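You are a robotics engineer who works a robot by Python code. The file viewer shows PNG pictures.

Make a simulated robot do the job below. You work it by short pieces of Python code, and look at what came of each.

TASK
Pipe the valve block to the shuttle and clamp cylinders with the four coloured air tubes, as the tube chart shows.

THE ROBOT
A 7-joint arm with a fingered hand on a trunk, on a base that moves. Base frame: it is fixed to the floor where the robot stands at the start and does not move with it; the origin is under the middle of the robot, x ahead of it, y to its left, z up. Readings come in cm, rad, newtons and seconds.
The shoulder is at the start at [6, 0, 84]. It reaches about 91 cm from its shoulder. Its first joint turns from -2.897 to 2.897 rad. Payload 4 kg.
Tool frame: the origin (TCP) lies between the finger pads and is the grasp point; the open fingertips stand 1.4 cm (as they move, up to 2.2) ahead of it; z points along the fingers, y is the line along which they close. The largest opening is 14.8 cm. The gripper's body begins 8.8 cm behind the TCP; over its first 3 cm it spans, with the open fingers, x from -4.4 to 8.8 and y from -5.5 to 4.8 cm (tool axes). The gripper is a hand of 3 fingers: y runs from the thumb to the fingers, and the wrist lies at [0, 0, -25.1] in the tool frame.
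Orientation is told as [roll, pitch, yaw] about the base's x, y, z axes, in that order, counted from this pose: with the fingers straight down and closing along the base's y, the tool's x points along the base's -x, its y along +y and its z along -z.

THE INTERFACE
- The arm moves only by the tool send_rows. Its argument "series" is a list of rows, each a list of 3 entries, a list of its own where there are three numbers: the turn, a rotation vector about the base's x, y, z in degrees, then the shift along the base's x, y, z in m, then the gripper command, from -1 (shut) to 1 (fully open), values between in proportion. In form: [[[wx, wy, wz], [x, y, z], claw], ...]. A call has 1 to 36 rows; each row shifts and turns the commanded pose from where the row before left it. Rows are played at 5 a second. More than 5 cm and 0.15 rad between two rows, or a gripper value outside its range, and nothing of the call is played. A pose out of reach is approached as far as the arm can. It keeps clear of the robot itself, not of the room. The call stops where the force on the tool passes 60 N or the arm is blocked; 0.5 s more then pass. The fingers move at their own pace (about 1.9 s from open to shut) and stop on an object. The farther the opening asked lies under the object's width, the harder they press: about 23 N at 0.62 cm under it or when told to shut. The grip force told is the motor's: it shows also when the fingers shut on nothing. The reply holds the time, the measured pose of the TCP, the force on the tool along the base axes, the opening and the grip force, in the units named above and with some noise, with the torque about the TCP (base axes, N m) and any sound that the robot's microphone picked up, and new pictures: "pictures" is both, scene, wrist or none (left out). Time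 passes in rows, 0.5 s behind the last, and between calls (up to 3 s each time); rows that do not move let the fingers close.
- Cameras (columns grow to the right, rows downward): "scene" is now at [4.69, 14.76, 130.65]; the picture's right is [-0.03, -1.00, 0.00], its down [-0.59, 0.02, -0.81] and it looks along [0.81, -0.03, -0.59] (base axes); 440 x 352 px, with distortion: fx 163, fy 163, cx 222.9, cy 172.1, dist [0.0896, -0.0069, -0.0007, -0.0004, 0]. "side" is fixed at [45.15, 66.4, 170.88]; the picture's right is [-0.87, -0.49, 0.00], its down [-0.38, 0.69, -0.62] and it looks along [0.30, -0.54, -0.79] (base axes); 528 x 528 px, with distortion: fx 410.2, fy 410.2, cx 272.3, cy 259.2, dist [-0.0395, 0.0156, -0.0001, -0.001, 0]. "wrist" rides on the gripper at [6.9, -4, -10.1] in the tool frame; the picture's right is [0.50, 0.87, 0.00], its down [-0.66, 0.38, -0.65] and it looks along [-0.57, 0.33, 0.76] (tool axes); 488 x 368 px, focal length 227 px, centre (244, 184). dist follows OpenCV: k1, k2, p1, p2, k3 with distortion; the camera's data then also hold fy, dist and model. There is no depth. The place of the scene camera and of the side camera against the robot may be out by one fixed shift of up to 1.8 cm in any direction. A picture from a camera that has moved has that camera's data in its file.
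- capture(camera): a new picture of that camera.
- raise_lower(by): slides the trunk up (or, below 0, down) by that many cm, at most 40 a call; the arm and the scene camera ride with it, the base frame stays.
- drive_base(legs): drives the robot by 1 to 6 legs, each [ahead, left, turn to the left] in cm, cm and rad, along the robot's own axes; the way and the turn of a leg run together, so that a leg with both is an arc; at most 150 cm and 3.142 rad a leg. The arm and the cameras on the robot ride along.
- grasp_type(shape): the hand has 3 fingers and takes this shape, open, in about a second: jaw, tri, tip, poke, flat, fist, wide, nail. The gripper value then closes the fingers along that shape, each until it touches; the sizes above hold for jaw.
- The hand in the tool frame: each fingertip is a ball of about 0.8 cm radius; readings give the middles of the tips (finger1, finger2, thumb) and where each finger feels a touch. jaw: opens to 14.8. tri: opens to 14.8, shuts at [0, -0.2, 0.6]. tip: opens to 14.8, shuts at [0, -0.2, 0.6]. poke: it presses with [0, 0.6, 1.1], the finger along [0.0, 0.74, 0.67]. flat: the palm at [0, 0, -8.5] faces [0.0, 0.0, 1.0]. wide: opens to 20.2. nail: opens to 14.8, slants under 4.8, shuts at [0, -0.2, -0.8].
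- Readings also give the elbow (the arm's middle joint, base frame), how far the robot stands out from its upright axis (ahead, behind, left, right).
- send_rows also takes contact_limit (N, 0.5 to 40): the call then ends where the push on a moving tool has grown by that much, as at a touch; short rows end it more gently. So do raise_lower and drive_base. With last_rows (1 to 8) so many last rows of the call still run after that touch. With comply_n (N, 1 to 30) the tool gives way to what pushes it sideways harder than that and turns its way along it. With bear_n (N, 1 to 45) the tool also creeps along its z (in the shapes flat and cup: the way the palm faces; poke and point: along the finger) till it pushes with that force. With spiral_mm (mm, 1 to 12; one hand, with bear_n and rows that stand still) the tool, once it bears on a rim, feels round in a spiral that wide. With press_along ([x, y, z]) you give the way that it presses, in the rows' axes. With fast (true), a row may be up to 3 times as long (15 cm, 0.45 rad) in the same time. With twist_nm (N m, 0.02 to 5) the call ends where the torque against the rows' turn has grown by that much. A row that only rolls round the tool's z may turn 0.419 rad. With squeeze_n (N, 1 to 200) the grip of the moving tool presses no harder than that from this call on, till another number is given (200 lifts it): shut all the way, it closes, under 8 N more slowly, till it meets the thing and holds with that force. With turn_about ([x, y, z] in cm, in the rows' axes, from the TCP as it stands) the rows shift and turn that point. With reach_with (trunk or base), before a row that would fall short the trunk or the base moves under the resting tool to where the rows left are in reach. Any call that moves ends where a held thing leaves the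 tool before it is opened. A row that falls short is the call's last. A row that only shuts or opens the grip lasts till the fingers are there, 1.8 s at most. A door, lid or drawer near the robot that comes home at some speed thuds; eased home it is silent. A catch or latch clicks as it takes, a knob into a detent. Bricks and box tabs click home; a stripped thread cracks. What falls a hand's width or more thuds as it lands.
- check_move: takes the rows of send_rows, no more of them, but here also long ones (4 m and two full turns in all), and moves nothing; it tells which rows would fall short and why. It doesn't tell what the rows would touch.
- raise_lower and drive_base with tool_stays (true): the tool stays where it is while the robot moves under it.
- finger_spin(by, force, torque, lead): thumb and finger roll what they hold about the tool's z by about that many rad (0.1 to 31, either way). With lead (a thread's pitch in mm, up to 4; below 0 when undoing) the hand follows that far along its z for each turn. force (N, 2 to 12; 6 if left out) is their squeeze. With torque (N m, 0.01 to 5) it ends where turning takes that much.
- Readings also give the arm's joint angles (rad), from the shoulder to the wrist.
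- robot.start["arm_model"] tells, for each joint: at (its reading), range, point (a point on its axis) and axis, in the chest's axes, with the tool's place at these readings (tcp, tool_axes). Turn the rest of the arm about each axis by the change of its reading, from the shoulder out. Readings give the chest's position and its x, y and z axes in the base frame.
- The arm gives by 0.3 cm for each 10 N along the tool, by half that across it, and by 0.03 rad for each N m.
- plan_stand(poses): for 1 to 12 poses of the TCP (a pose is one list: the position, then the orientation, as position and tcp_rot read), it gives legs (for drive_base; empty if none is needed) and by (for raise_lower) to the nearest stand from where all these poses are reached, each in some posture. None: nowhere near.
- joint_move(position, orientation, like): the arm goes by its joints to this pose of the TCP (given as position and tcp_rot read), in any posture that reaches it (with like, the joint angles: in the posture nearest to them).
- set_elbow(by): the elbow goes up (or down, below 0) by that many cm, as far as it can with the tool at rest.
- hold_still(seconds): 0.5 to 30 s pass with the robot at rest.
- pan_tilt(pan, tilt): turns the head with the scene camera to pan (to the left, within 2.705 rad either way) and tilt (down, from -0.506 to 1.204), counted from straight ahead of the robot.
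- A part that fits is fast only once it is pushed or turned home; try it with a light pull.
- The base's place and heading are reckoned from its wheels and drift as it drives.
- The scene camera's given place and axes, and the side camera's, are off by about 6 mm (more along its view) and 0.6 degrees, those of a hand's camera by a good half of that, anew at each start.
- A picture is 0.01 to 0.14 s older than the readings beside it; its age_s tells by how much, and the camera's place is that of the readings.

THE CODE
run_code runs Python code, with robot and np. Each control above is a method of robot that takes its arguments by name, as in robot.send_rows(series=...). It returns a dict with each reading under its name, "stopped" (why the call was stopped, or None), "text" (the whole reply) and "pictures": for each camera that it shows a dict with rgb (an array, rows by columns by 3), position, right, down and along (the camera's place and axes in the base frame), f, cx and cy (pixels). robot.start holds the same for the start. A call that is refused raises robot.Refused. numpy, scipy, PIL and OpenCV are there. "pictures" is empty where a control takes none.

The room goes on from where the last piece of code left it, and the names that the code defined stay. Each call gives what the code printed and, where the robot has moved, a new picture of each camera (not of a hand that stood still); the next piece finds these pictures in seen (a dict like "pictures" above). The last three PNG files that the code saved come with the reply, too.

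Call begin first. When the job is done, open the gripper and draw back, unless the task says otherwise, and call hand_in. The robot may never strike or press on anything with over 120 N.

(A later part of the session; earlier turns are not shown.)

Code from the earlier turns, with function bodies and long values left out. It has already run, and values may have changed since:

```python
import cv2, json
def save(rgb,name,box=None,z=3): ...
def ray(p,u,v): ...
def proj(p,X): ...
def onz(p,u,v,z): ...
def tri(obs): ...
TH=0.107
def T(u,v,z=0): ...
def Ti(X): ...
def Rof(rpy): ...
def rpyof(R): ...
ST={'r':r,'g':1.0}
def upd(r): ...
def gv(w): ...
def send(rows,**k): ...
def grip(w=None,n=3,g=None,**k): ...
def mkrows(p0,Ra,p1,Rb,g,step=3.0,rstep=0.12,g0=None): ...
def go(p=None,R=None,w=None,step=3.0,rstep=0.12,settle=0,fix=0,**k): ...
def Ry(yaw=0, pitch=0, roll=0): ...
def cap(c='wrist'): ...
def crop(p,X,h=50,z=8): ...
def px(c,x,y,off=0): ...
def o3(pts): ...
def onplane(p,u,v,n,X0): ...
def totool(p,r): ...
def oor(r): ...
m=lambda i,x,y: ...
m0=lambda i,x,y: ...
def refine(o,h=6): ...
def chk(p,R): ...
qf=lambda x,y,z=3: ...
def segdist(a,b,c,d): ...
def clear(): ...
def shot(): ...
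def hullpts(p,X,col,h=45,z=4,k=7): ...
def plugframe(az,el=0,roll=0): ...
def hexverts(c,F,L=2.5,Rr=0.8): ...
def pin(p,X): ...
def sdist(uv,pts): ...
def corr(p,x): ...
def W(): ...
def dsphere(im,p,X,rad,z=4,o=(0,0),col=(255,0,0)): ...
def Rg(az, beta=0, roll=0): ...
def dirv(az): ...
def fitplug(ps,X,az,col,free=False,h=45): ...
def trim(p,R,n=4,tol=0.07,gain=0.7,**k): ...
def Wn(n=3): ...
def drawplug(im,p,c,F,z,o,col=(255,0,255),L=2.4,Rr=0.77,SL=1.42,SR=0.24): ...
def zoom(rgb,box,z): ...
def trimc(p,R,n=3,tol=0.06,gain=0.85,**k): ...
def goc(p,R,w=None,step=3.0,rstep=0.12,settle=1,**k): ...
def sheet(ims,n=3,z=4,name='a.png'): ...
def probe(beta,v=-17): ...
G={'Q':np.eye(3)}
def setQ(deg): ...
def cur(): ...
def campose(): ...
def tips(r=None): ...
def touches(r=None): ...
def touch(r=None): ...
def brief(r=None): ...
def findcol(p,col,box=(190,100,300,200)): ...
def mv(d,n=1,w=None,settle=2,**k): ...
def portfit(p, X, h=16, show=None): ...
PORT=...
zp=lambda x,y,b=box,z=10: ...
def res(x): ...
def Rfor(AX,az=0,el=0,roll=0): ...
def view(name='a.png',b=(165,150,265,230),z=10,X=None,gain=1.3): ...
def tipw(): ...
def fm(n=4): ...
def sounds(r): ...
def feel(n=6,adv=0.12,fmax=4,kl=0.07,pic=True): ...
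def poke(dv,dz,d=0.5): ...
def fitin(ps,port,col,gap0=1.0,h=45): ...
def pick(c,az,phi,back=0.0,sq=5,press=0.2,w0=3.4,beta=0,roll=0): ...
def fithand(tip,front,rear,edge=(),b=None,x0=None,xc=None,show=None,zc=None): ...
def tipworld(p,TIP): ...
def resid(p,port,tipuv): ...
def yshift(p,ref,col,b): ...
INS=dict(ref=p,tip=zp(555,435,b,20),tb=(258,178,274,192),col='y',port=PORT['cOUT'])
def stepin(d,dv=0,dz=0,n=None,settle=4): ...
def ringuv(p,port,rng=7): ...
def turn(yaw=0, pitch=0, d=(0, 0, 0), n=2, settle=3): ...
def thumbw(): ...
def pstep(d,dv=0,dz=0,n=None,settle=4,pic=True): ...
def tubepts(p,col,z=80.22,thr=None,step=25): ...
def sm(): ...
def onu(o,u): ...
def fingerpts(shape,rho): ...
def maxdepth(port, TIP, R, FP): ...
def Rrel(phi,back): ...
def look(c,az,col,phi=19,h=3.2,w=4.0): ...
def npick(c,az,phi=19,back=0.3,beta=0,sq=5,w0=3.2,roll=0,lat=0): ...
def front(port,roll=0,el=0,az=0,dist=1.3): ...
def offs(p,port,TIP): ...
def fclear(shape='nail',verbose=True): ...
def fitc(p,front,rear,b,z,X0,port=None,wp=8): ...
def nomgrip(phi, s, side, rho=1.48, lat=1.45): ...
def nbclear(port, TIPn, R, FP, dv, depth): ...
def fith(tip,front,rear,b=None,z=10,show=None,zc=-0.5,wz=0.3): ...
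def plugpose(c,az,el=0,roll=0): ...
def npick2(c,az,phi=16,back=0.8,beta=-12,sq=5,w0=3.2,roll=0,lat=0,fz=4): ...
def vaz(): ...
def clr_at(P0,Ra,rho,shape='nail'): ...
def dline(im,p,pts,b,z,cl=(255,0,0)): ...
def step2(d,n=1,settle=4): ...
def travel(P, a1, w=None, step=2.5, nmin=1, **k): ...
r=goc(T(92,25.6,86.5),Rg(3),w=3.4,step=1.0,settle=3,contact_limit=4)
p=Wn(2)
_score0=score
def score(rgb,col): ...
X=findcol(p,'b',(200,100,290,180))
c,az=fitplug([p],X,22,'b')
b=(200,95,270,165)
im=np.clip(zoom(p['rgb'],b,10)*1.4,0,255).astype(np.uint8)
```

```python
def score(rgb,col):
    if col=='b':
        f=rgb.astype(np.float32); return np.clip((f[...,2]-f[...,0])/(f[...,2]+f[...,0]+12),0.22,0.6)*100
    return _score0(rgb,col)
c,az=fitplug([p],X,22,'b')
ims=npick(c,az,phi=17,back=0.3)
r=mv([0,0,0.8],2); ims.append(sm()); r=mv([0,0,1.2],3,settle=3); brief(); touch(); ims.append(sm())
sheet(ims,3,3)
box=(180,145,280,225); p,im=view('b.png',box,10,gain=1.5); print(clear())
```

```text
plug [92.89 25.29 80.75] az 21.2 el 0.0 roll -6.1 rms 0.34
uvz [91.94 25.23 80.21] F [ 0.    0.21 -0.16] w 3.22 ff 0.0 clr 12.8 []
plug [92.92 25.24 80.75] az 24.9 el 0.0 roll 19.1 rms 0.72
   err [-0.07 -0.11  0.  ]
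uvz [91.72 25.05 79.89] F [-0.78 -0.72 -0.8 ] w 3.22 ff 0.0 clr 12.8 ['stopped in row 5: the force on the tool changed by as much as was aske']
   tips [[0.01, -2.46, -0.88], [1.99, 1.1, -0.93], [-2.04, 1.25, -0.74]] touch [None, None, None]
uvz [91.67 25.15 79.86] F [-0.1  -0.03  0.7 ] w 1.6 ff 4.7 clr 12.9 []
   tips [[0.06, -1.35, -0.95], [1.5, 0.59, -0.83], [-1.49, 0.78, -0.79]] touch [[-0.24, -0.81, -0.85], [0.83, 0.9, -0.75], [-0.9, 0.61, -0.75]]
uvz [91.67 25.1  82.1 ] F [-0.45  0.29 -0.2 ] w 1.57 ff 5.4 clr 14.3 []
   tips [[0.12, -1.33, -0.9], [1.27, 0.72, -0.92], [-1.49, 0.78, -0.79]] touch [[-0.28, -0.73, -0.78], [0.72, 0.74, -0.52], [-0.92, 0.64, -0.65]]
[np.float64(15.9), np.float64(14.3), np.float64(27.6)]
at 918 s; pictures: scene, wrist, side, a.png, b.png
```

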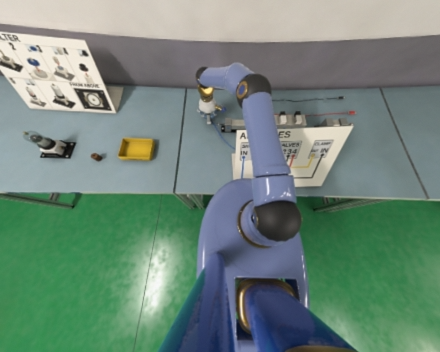

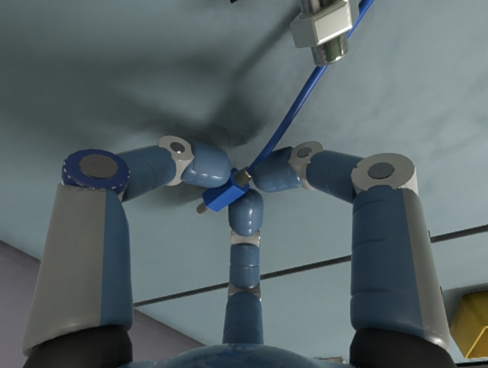

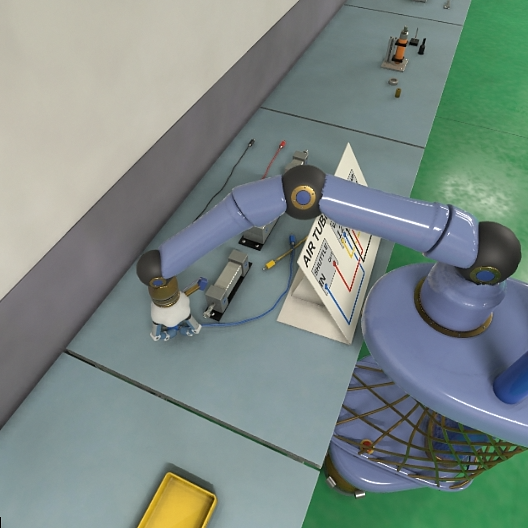

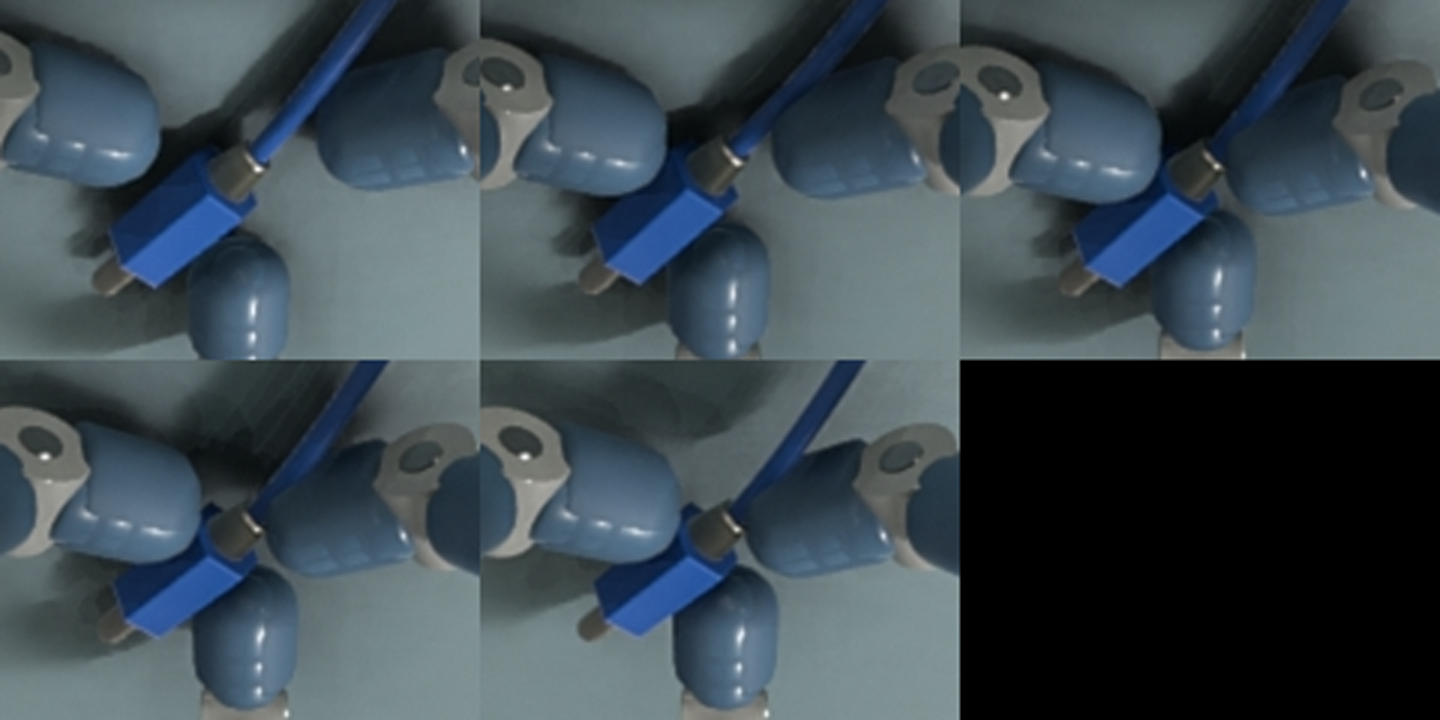

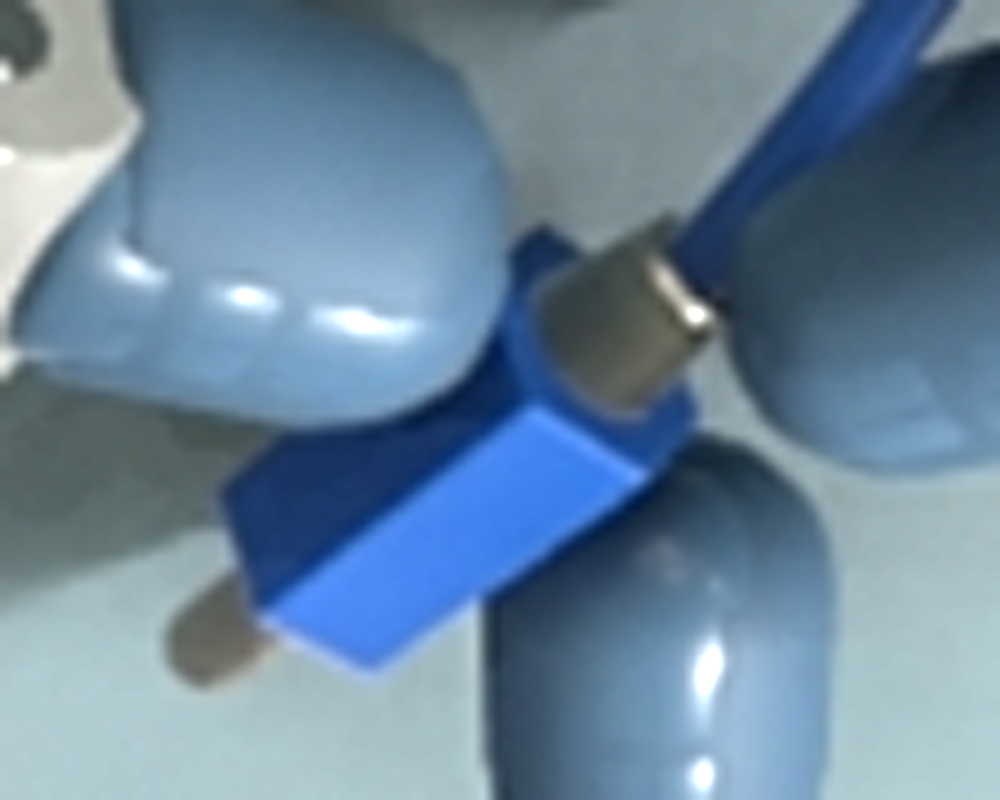

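```python
TIP,AX=fith((208,645),[(218,495),(255,615),(372,675)],[(533,403),(648,476),(697,408),(543,225)],zc=-0.5,wz=1)
for (u,v,z_,a) in ((91,30,83.5,30),(84,31,84,45),(77,27,84.3,45),(76.5,20,84.3,25),(77.5,14.6,84.3,0)):
    r=goc(*plugpose(T(u,v,z_),a),step=1.0,rstep=0.1,contact_limit=4,settle=2); brief()
    if r['stopped'] or oor(r): break
touch(); print(clear()); p,im=view('b.png',box,10,gain=1.5)
```

```text
c [ 0.09  1.25 -0.55] yaw(+right) -17.7 pitch(+down) 4.8 roll -3.8 +- [0.05 0.04 0.07 0.42 0.55 0.78] rms 0.21 tip [ 0.89  3.75 -0.33] s [5.1  2.81 3.58] lat [0.83 1.34 1.37]
uvz [89.69 29.67 82.87] F [-0.13  0.1  -0.16] w 1.57 ff 5.1 clr 15.1 []
uvz [83.02 30.26 83.2 ] F [-0.23  0.14 -0.6 ] w 1.57 ff 4.7 clr 15.4 []
uvz [75.96 26.36 83.84] F [-0.26  0.48 -0.21] w 1.57 ff 4.8 clr 12.8 []
uvz [75.31 19.64 83.74] F [ 0.39  0.29 -0.35] w 1.57 ff 5.2 clr 9.0 []
uvz [76.43 14.92 83.63] F [-0.12 -0.03 -0.46] w 1.57 ff 4.8 clr 8.1 []
   tips [[0.12, -1.33, -0.9], [1.27, 0.72, -0.92], [-1.49, 0.78, -0.79]] touch [[-0.24, -0.69, -0.82], [0.66, 0.78, -0.51], [-0.92, 0.63, -0.54]]
[np.float64(27.7), np.float64(8.2), np.float64(8.1)]
at 933 s; pictures: scene, wrist, side, b.png
```

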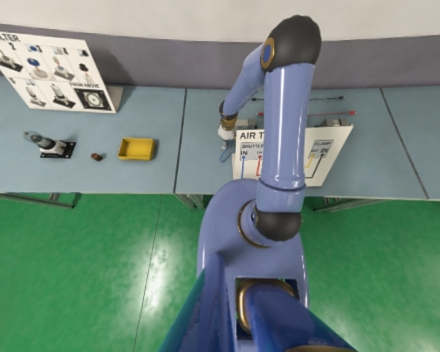

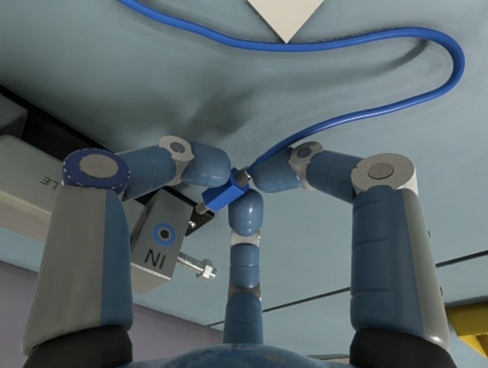

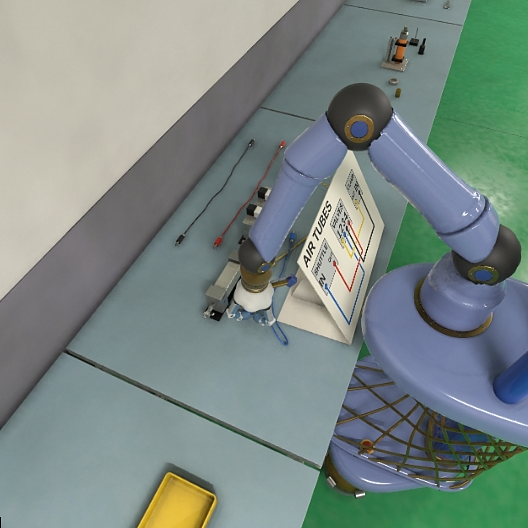

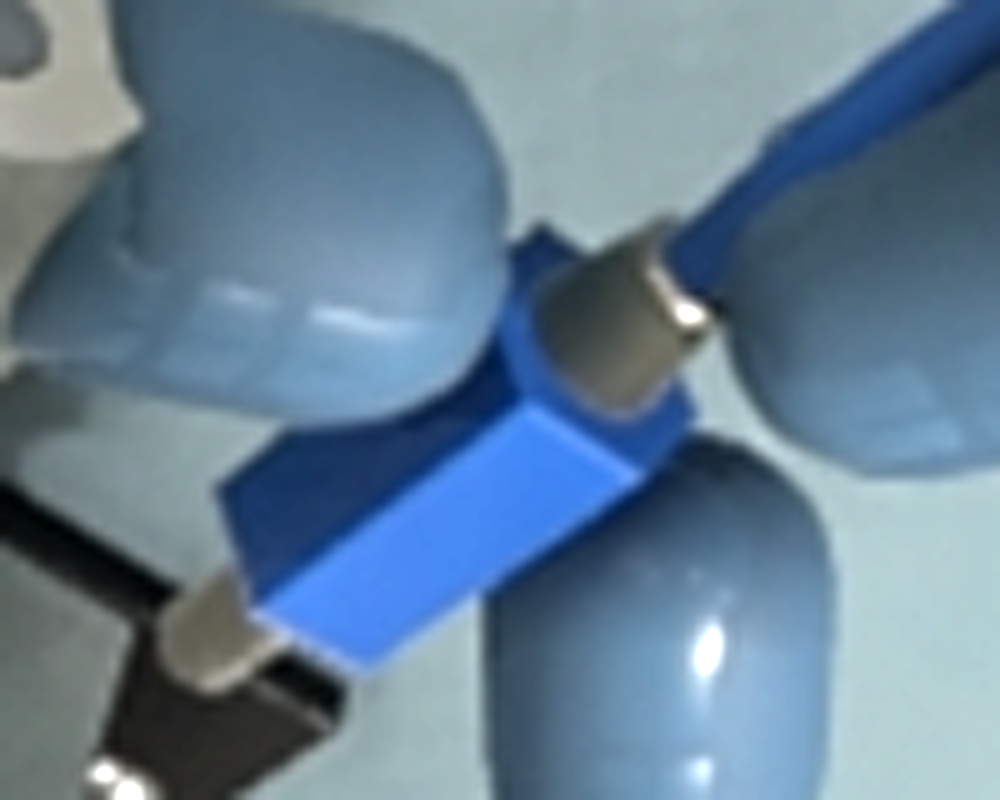

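```python
TIP,AX=fith((205,643),[(214,490),(251,611),(368,672)],[(530,401),(645,474),(696,408),(542,222)],zc=-0.5,wz=1)
def report(name,p,z=None):
    uv,q=ringuv(p,PORT[name],rng=10); X=onz(p,uv[0],uv[1],z or PORT[name][2]); print(name,'old',Ti(PORT[name]),'new',Ti(X),'q %.2f'%q); return X
PORT0={k:v.copy() for k,v in PORT.items()}
X=report('sIN',p); PORT['sIN']=X
R=front(PORT['sIN'],roll=-5,dist=1.2)
p=Wn(3); report('sIN',p); print(offs(p,PORT['sIN'],TIP))
FP=fingerpts('nail',[1.46,1.68,1.34]); print([(ro,round(float(maxdepth(PORT['sIN'],TIP,Rfor(AX,0,0,ro),FP)),2)) for ro in (0,-5,-10,-15,-20)])
p,im=view('b.png',(160,150,280,250),8,gain=1.5)
```

```text
c [ 0.05  1.23 -0.57] yaw(+right) -17.6 pitch(+down) 5.0 roll -3.3 +- [0.05 0.04 0.07 0.42 0.54 0.78] rms 0.20 tip [ 0.84  3.74 -0.34] s [5.08 2.79 3.55] lat [0.85 1.36 1.33]
sIN old [84.15 14.6  84.3 ] new [84.06 14.48 84.3 ] q 1.00
uvz [79.03 14.77 83.59] F [0.02 0.2  0.3 ] w 1.57 ff 4.9 clr 10.6 []
sIN old [84.06 14.48 84.3 ] new [84.27 14.41 84.3 ] q 1.00
(array([ 1.36, -0.11,  0.05]), np.float64(0.999516880405993))
[(0, 1.12), (-5, 1.2), (-10, 1.23), (-15, 1.25), (-20, 1.25)]
at 936 s; pictures: scene, wrist, side, b.png
```

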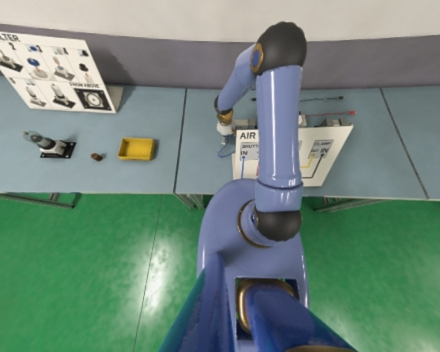

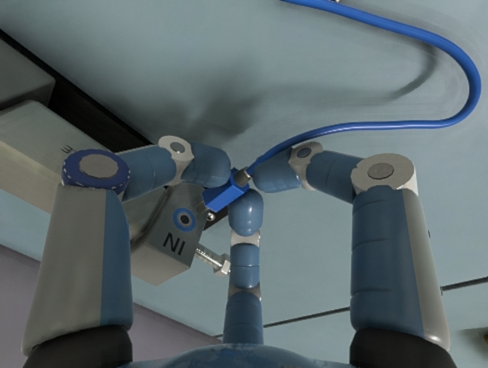

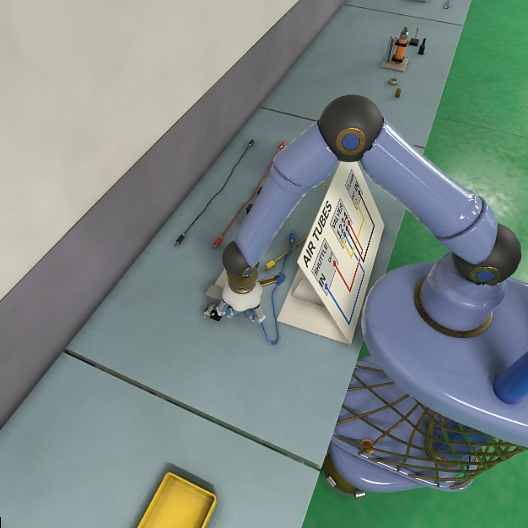

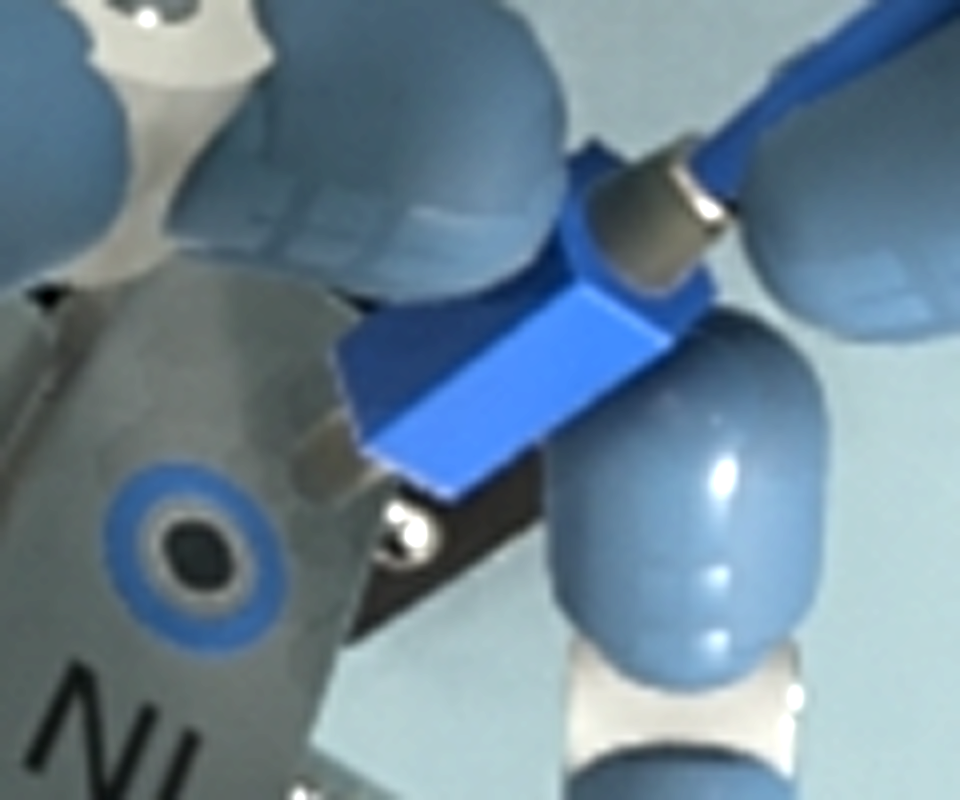

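```python
PORT['sIN']=T(84.17,14.45,84.27)
vb=(165,180,235,245)
INS.update(ref=p,tip=pin(G['CT'],TIP-0.25*AX)[0],tb=(200,190,224,216),col='b',port=PORT['sIN'])
ims=[]
o,q=offs(p,INS['port'],TIP); print(o)
stepin(o[0]-0.8,o[1],o[2]); o,q=offs(Wn(3),INS['port'],TIP); print(o,q)
stepin(o[0]-0.35,o[1]*0.8,o[2]*0.8); o,q=offs(Wn(3),INS['port'],TIP); print(o,q)
stepin(0.2,o[1]*0.7,o[2]*0.5); o,q=offs(Wn(3),INS['port'],TIP); print(o,q)
for i in range(5):
    F=stepin(0.15)
    if abs(F[0])>2.5: break
sheet(ims,4,1)
```

```text
[ 1.43 -0.09 -0.01]
step 0.63 -0.09 -0.01 F [ 0.13 -0.   -0.09] w 1.57 ff 4.2 slip [ 0.   -0.12] a,b [-1.04  0.06] q 0.98 [] T xxx
[ 0.71 -0.07  0.04] 0.977638194948113
step 0.36 -0.06 0.04 F [ 0.02  0.24 -0.29] w 1.57 ff 4.9 slip [-0.12 -0.12] a,b [-0.72 -0.03] q 0.88 [] T xxx
[ 0.39 -0.01  0.05] 0.8810581514055187
step 0.20 -0.01 0.03 F [ 0.04 -0.    0.04] w 1.57 ff 5.2 slip [-0.12 -0.12] a,b [-0.55 -0.01] q 0.84 [] T xxx
[ 0.28 -0.    0.01] 0.8352034421786299
step 0.15 0.00 0.00 F [ 0.21 -0.05 -0.04] w 1.57 ff 5.1 slip [-0.12 -0.12] a,b [-0.46 -0.11] q 0.79 [] T xxx
step 0.15 0.00 0.00 F [ 0.12  0.34 -0.17] w 1.57 ff 5.0 slip [-0.25  0.  ] a,b [-0.24 -0.05] q 0.76 [] T xxx
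step 0.15 0.00 0.00 F [-0.02  0.23 -0.09] w 1.56 ff 4.6 slip [-0.38  0.  ] a,b [ 0.04 -0.01] q 0.75 [] T xxx
step 0.15 0.00 0.00 F [-0.11  0.19  0.09] w 1.56 ff 4.9 slip [0.12 0.  ] a,b [0.1  0.01] q 0.75 [] T xxx
step 0.15 0.00 0.00 F [-1.69  0.16 -0.14] w 1.56 ff 4.8 slip [ 0.12 -0.5 ] a,b [0.21 0.01] q 0.73 [] T xxx
at 946 s; pictures: scene, wrist, side, a.png
```

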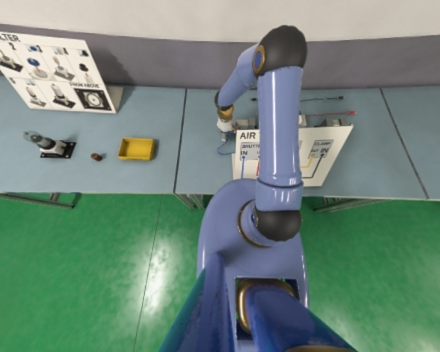

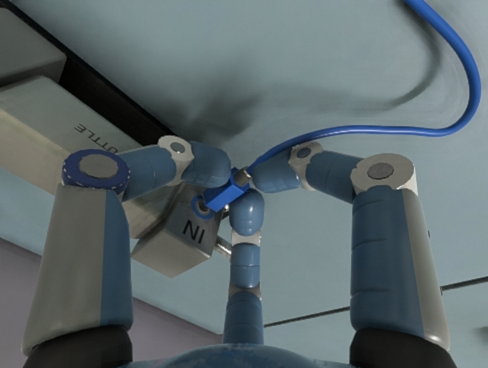

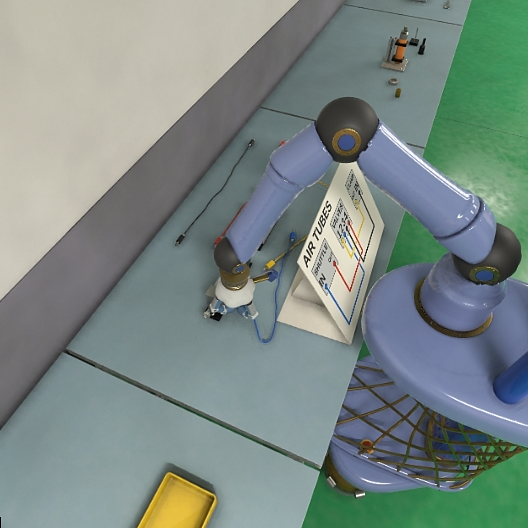

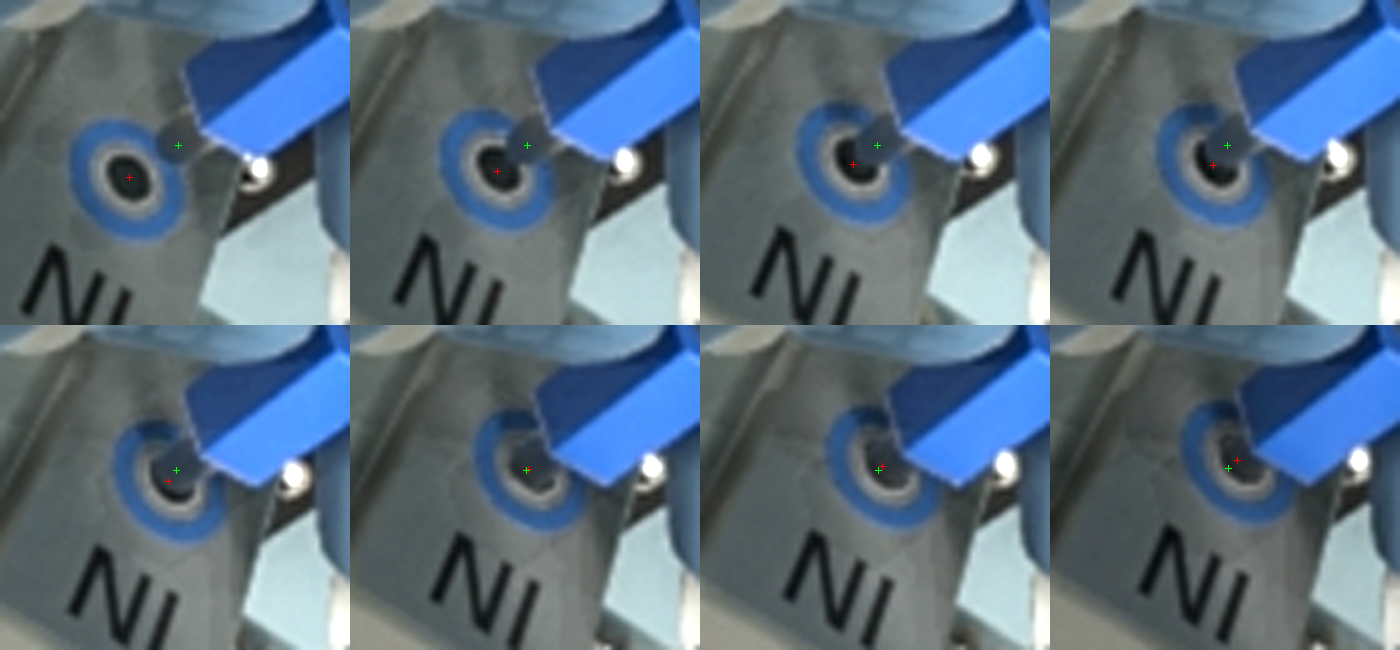

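```python
ims=[]
for i in range(6):
    F=stepin(0.1)
    if abs(F[0])>7 or INS['ab'][0]>0.42: break
print('back')
for i in range(7):
    F=stepin(-0.1)
    if F[0]>2 or INS['ab'][0]<0.15: break
sheet(ims,4,1)
```

```text
step 0.10 0.00 0.00 F [-3.3   0.07  0.12] w 1.52 ff 5.3 slip [ 0.5 -0.5] a,b [ 0.24 -0.02] q 0.72 [] T xxx
step 0.10 0.00 0.00 F [-3.48 -0.28  0.02] w 1.52 ff 4.5 slip [ 0.5 -0.5] a,b [ 0.25 -0.01] q 0.72 [] T xxx
step 0.10 0.00 0.00 F [-4.29 -0.26 -0.08] w 1.51 ff 4.9 slip [ 1.   -0.62] a,b [ 0.28 -0.08] q 0.71 [] T xxx
step 0.10 0.00 0.00 F [-3.2  -0.68 -0.01] w 1.51 ff 5.2 slip [ 1.12 -0.62] a,b [ 0.42 -0.09] q 0.64 [] T xxx
back
step -0.10 0.00 0.00 F [-1.87 -0.25  0.21] w 1.51 ff 5.2 slip [ 1.  -0.5] a,b [ 0.41 -0.07] q 0.65 [] T xxx
step -0.10 0.00 0.00 F [0.85 0.06 0.76] w 1.51 ff 4.9 slip [0.25 0.  ] a,b [ 0.41 -0.06] q 0.65 [] T xxx
step -0.10 0.00 0.00 F [ 2.44  0.33 -0.03] w 1.51 ff 4.7 slip [-0.12  0.12] a,b [ 0.42 -0.06] q 0.66 [] T xxx
at 954 s; pictures: scene, wrist, side, a.png
```

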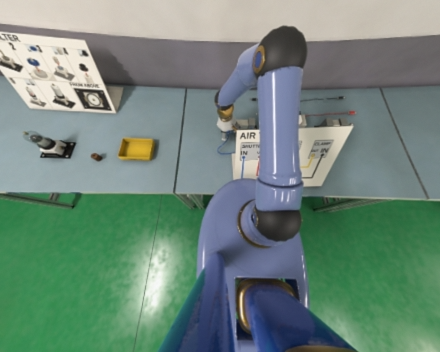

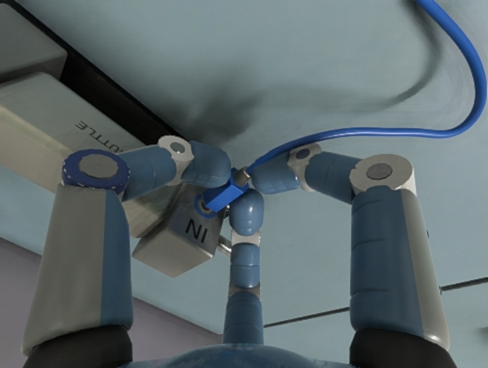

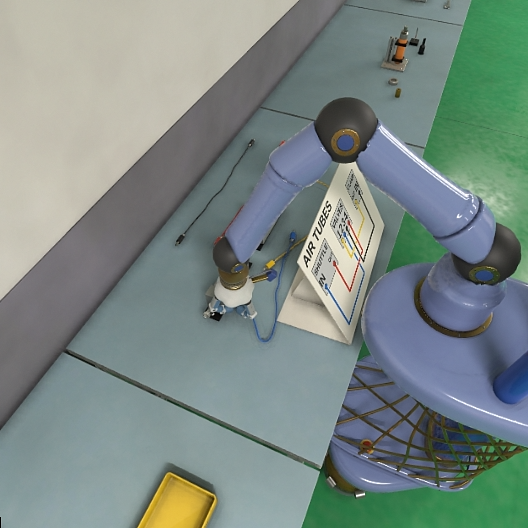

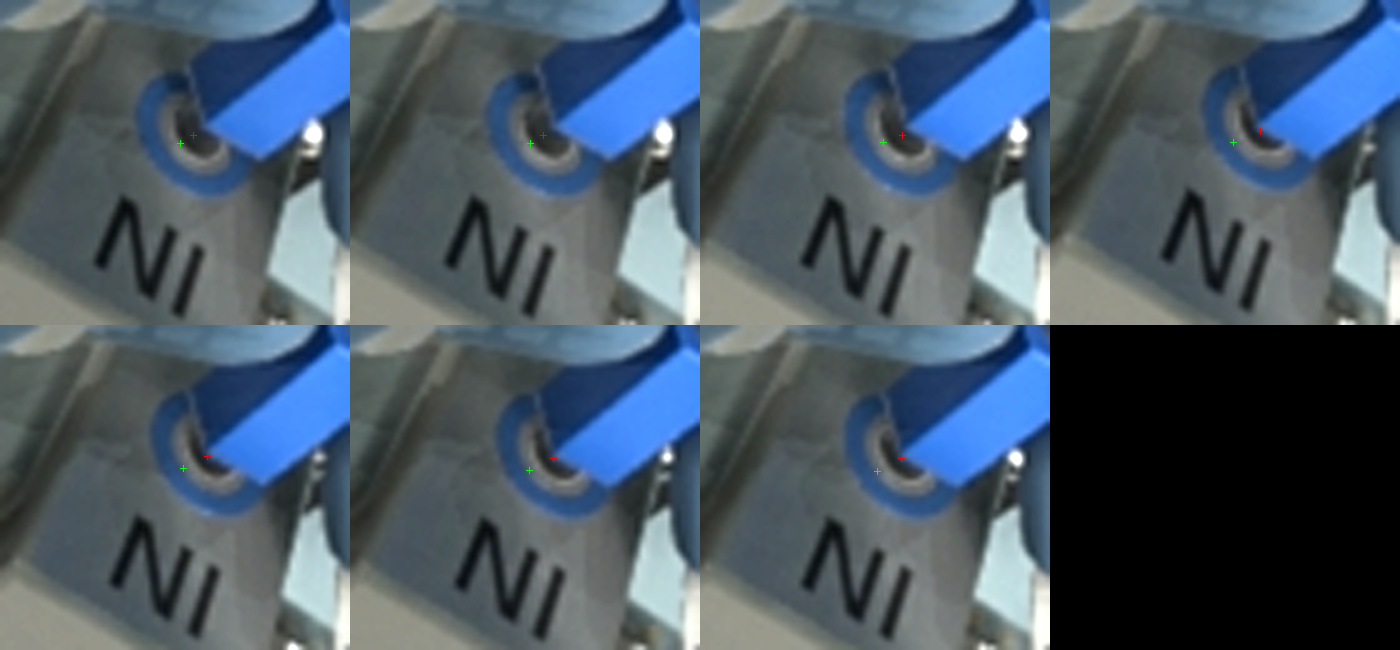

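```python
ims=[]
for i in range(9):
    F=stepin(-0.08)
    if INS['ab'][0]<0.02 or F[0]>6: break
sheet(ims,5,1)
```

```text
step -0.08 0.00 0.00 F [3.1  0.49 0.06] w 1.5 ff 5.1 slip [-0.5  -0.25] a,b [ 0.38 -0.04] q 0.68 [] T xxx
step -0.08 0.00 0.00 F [ 0.49  0.12 -0.01] w 1.5 ff 5.0 slip [-0.38 -0.38] a,b [ 0.17 -0.  ] q 0.74 [] T xxx
step -0.08 0.00 0.00 F [-0.24 -0.05  0.21] w 1.5 ff 4.9 slip [-0.25 -0.5 ] a,b [ 0.15 -0.04] q 0.74 [] T xxx
step -0.08 0.00 0.00 F [-0.11  0.45  0.08] w 1.5 ff 5.1 slip [0.25 0.  ] a,b [ 0.08 -0.07] q 0.76 [] T xxx
step -0.08 0.00 0.00 F [-0.01  0.21  0.16] w 1.5 ff 4.8 slip [-0.12 -0.88] a,b [-0.08 -0.13] q 0.78 [] T xxx
at 960 s; pictures: scene, wrist, side, a.png
```

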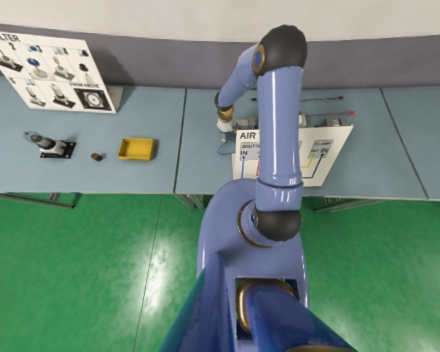

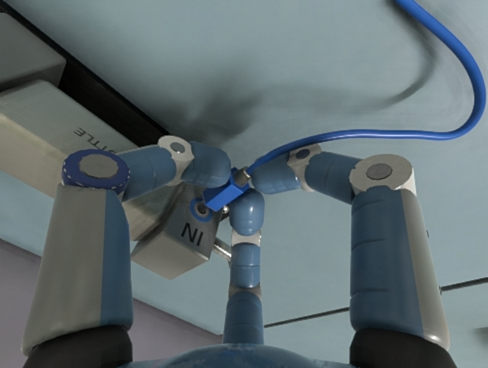

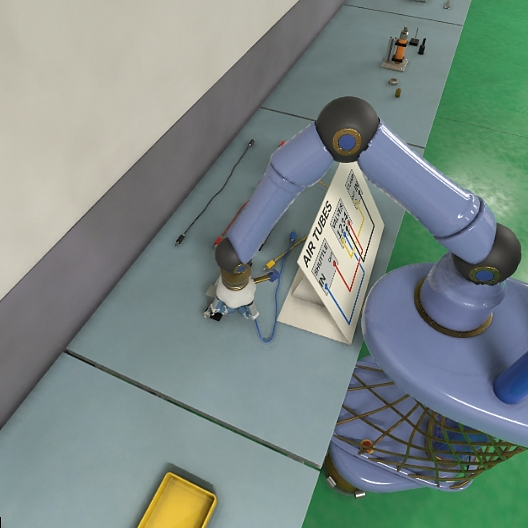

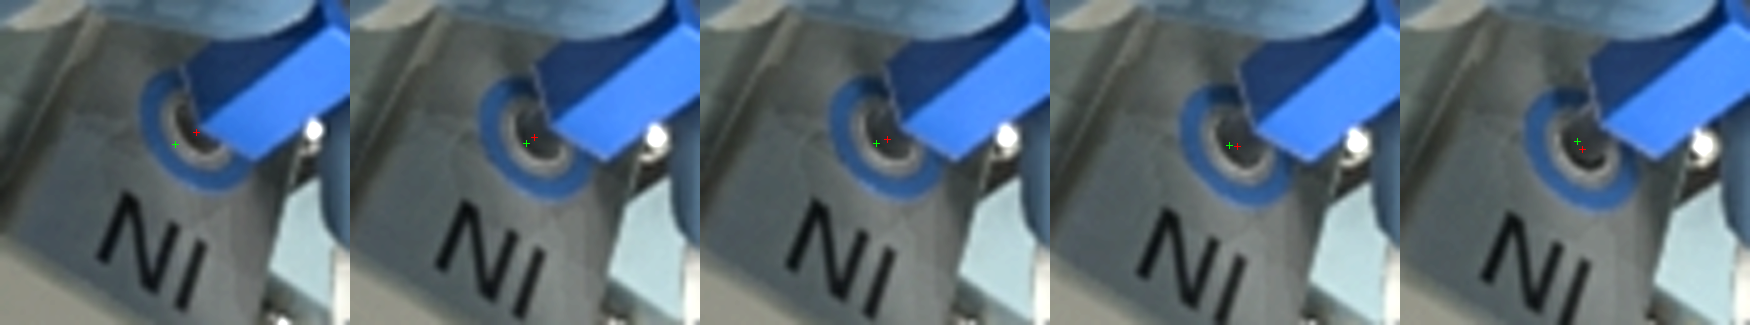

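```python
def pushhome(nmax=14,fmax=18,d=0.1,gain=0.035,fv0=0.0,sqs=((5.5,9),(9.5,13))):
    F=Ti(ST['r']['mean force']); sqs=list(sqs)
    for i in range(nmax):
        if sqs and -F[0]>sqs[0][0]:
            grip(0.3,n=3,squeeze_n=sqs.pop(0)[1]); F=stepin(0,n=1)
            if sounds(ST['r']): return True
        dz=lambda f:0 if abs(f)<0.4 else float(np.clip(f*gain,-.07,.07))
        F=stepin(d,dz(F[1]-fv0),dz(F[2]))
        if sounds(ST['r']): return True
        if -F[0]>fmax: break
    return False
ims=[]
stepin(0.15,0.05,0)
ok=pushhome(nmax=14,fmax=17); print(ok); sheet(ims,5,1)
```

```text
step 0.15 0.05 0.00 F [-0.66 -0.21  0.46] w 1.5 ff 5.0 slip [-0.62 -0.5 ] a,b [ 0.09 -0.  ] q 0.76 [] T xxx
step 0.10 0.00 0.02 F [-1.72  0.1  -0.09] w 1.5 ff 4.5 slip [ 0.   -0.75] a,b [ 0.18 -0.02] q 0.74 [] T xxx
step 0.10 0.00 0.00 F [-2.54 -0.24  0.28] w 1.5 ff 4.6 slip [ 0.   -0.88] a,b [ 0.2  -0.06] q 0.73 [] T xxx
step 0.10 0.00 0.00 F [-3.83 -0.56  0.17] w 1.5 ff 5.1 slip [ 0.5 -1. ] a,b [ 0.24 -0.09] q 0.72 [] T xxx
step 0.10 -0.02 0.00 F [-4.39 -0.54  0.01] w 1.5 ff 5.6 slip [ 0.62 -1.25] a,b [ 0.33 -0.08] q 0.70 [] T xxx
step 0.10 -0.02 0.00 F [-5.05 -0.39  0.32] w 1.49 ff 4.8 slip [ 1.   -1.25] a,b [ 0.35 -0.09] q 0.70 [] T xxx
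step 0.10 0.00 0.00 F [-3.73 -0.13  0.37] w 1.49 ff 5.3 slip [ 1.   -1.12] a,b [ 0.52 -0.07] q 0.57 [] T xxx
step 0.10 0.00 0.00 F [-5.38 -0.57 -0.1 ] w 1.49 ff 4.9 slip [ 1.12 -1.25] a,b [ 0.51 -0.08] q 0.59 [] T xxx
step 0.10 -0.02 0.00 F [-5.51  0.02 -0.17] w 1.49 ff 4.9 slip [ 2.   -1.25] a,b [ 0.52 -0.07] q 0.58 [] T xxx
step 0.00 0.00 0.00 F [-4.98 -0.4  -0.12] w 1.41 ff 9.2 slip [ 2.62 -0.88] a,b [ 0.56 -0.05] q 0.57 [] T xxx
step 0.10 -0.01 0.00 F [-5.46 -0.6  -0.94] w 1.41 ff 9.5 slip [ 2.88 -1.  ] a,b [ 0.6  -0.02] q 0.56 [] T xxx
step 0.10 -0.02 -0.03 F [-7.38 -0.94  0.22] w 1.4 ff 9.3 slip [ 3.25 -0.88] a,b [ 0.58 -0.05] q 0.57 [] T xxx
step 0.10 -0.03 0.00 F [-8.25 -0.31  0.53] w 1.4 ff 9.0 slip [ 3.62 -0.88] a,b [ 0.54 -0.06] q 0.58 [] T xxx
step 0.10 0.00 0.02 F [-8.98  0.52 -0.06] w 1.4 ff 8.6 slip [ 4.88 -0.62] a,b [ 0.62 -0.  ] q 0.56 [] T xxx
step 0.10 0.02 0.00 F [-9.84 -0.31 -0.12] w 1.37 ff 9.1 slip [ 5.38 -0.75] a,b [0.66 0.05] q 0.55 [] T xxx
step 0.00 0.00 0.00 F [-9.32 -1.05  0.08] w 1.22 ff 13.1 slip [ 6.   -0.88] a,b [0.69 0.05] q 0.55 [] T xxx
step 0.10 -0.04 0.00 F [-10.88  -1.42   0.89] w 1.22 ff 12.6 slip [ 6.   -0.88] a,b [0.68 0.02] q 0.55 [] T xxx
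False
at 980 s; pictures: scene, wrist, side, a.png
```

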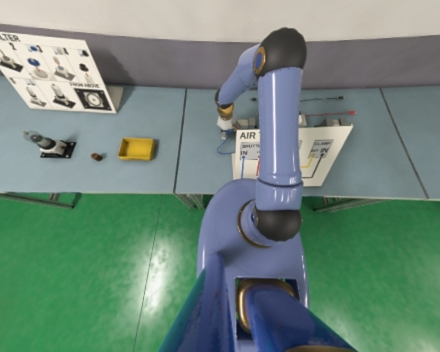

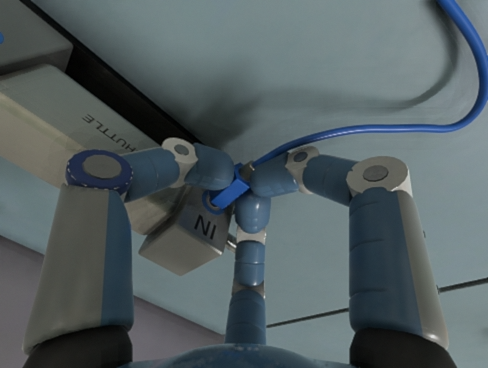

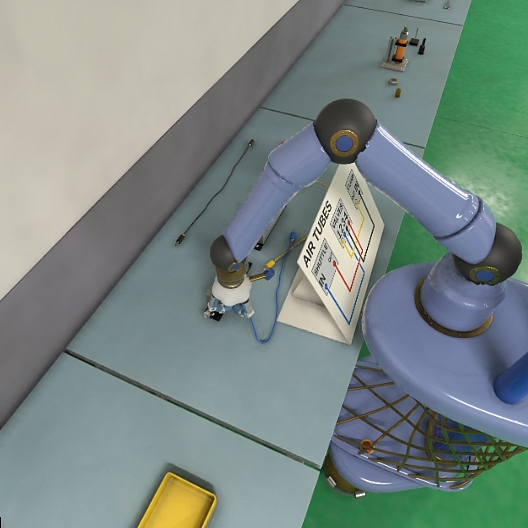

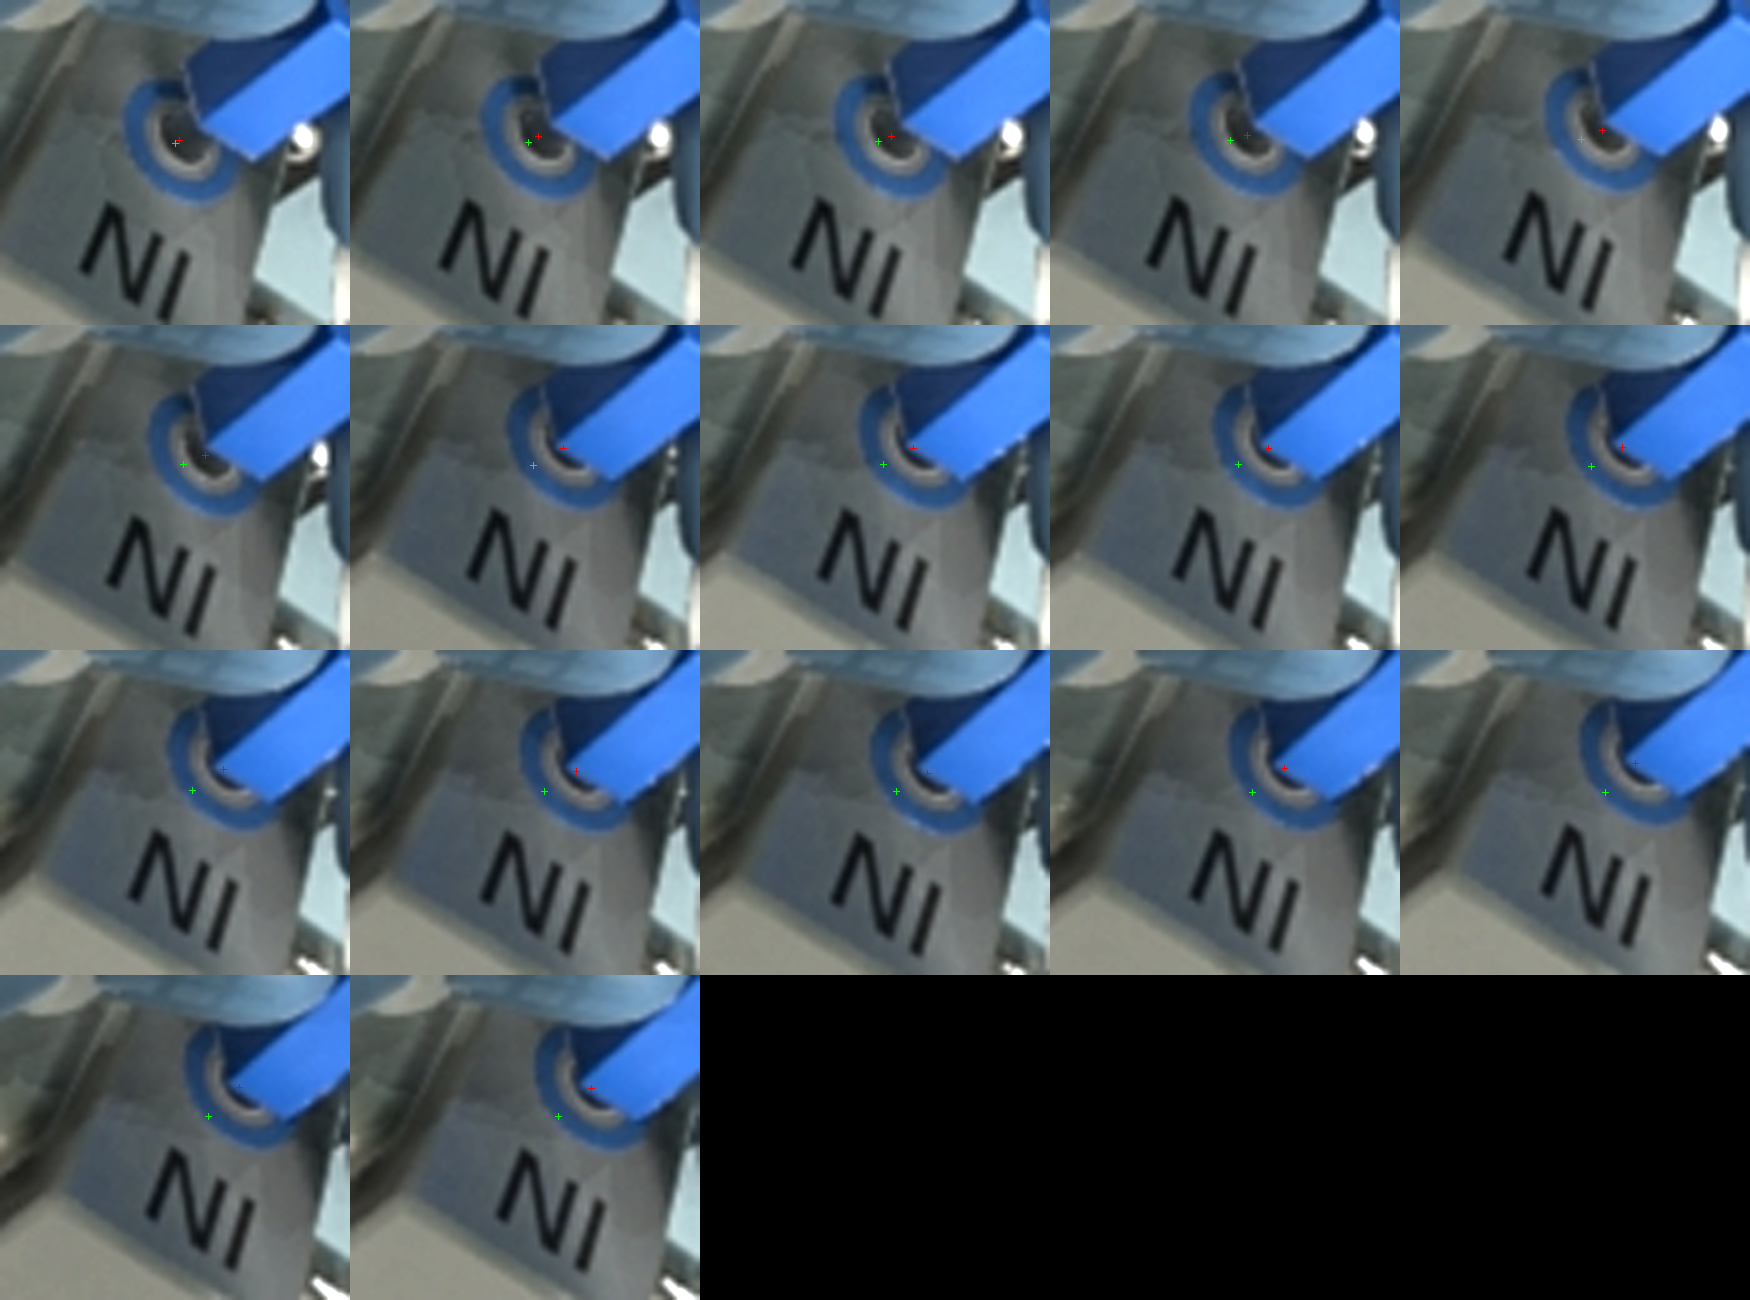

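```python
TIPB=TIP-AX*2.8
r=turn(yaw=-3); print(Ti(r['mean force']),sounds(r))
ims=[]
ok=bool(sounds(r)) or pushhome(nmax=8,fmax=19,sqs=(),fv0=-0.5); print(ok); sheet(ims,4,1)
p,im=view('b.png',(190,155,280,235),8,gain=1.5); touch()
```

```text
[-9.97 -0.35  0.21] []
step 0.10 0.00 0.00 F [-10.38  -0.15   0.43] w 1.18 ff 13.1 slip [ 6.   -1.25] a,b [ 0.75 -0.07] q 0.45 [] T xxx
step 0.10 0.00 0.02 F [-12.62  -0.11   0.95] w 1.16 ff 13.4 slip [ 6.   -1.12] a,b [ 0.78 -0.08] q 0.40 [] T xxx
step 0.10 0.00 0.03 F [-13.84  -0.11  -0.1 ] w 1.16 ff 13.0 slip [2.   1.75] a,b [ 1.22 -0.07] q 0.33 [] T xxx
step 0.10 0.00 0.00 F [-14.9    0.01   0.41] w 1.15 ff 13.4 slip [2.5  1.75] a,b [ 1.22 -0.06] q 0.29 [] T xxx
step 0.10 0.02 0.01 F [-11.28   0.14  -0.66] w 1.14 ff 13.4 slip [ 5.   -0.25] a,b [1.87 0.4 ] q 0.01 [] T xxx
step 0.10 0.02 -0.02 F [-10.72  -0.54   0.38] w 1.14 ff 12.7 slip [ 6. -1.] a,b [1.76 0.4 ] q 0.01 ['heard: snap'] T xxx
True
   tips [[0.23, -1.21, -0.94], [1.14, 0.05, -1.01], [-1.24, 0.68, -0.91]] touch [[-0.03, -0.64, -0.54], [0.57, 0.15, -0.46], [-0.83, 0.64, -0.61]]
at 988 s; pictures: scene, wrist, side, a.png, b.png
```

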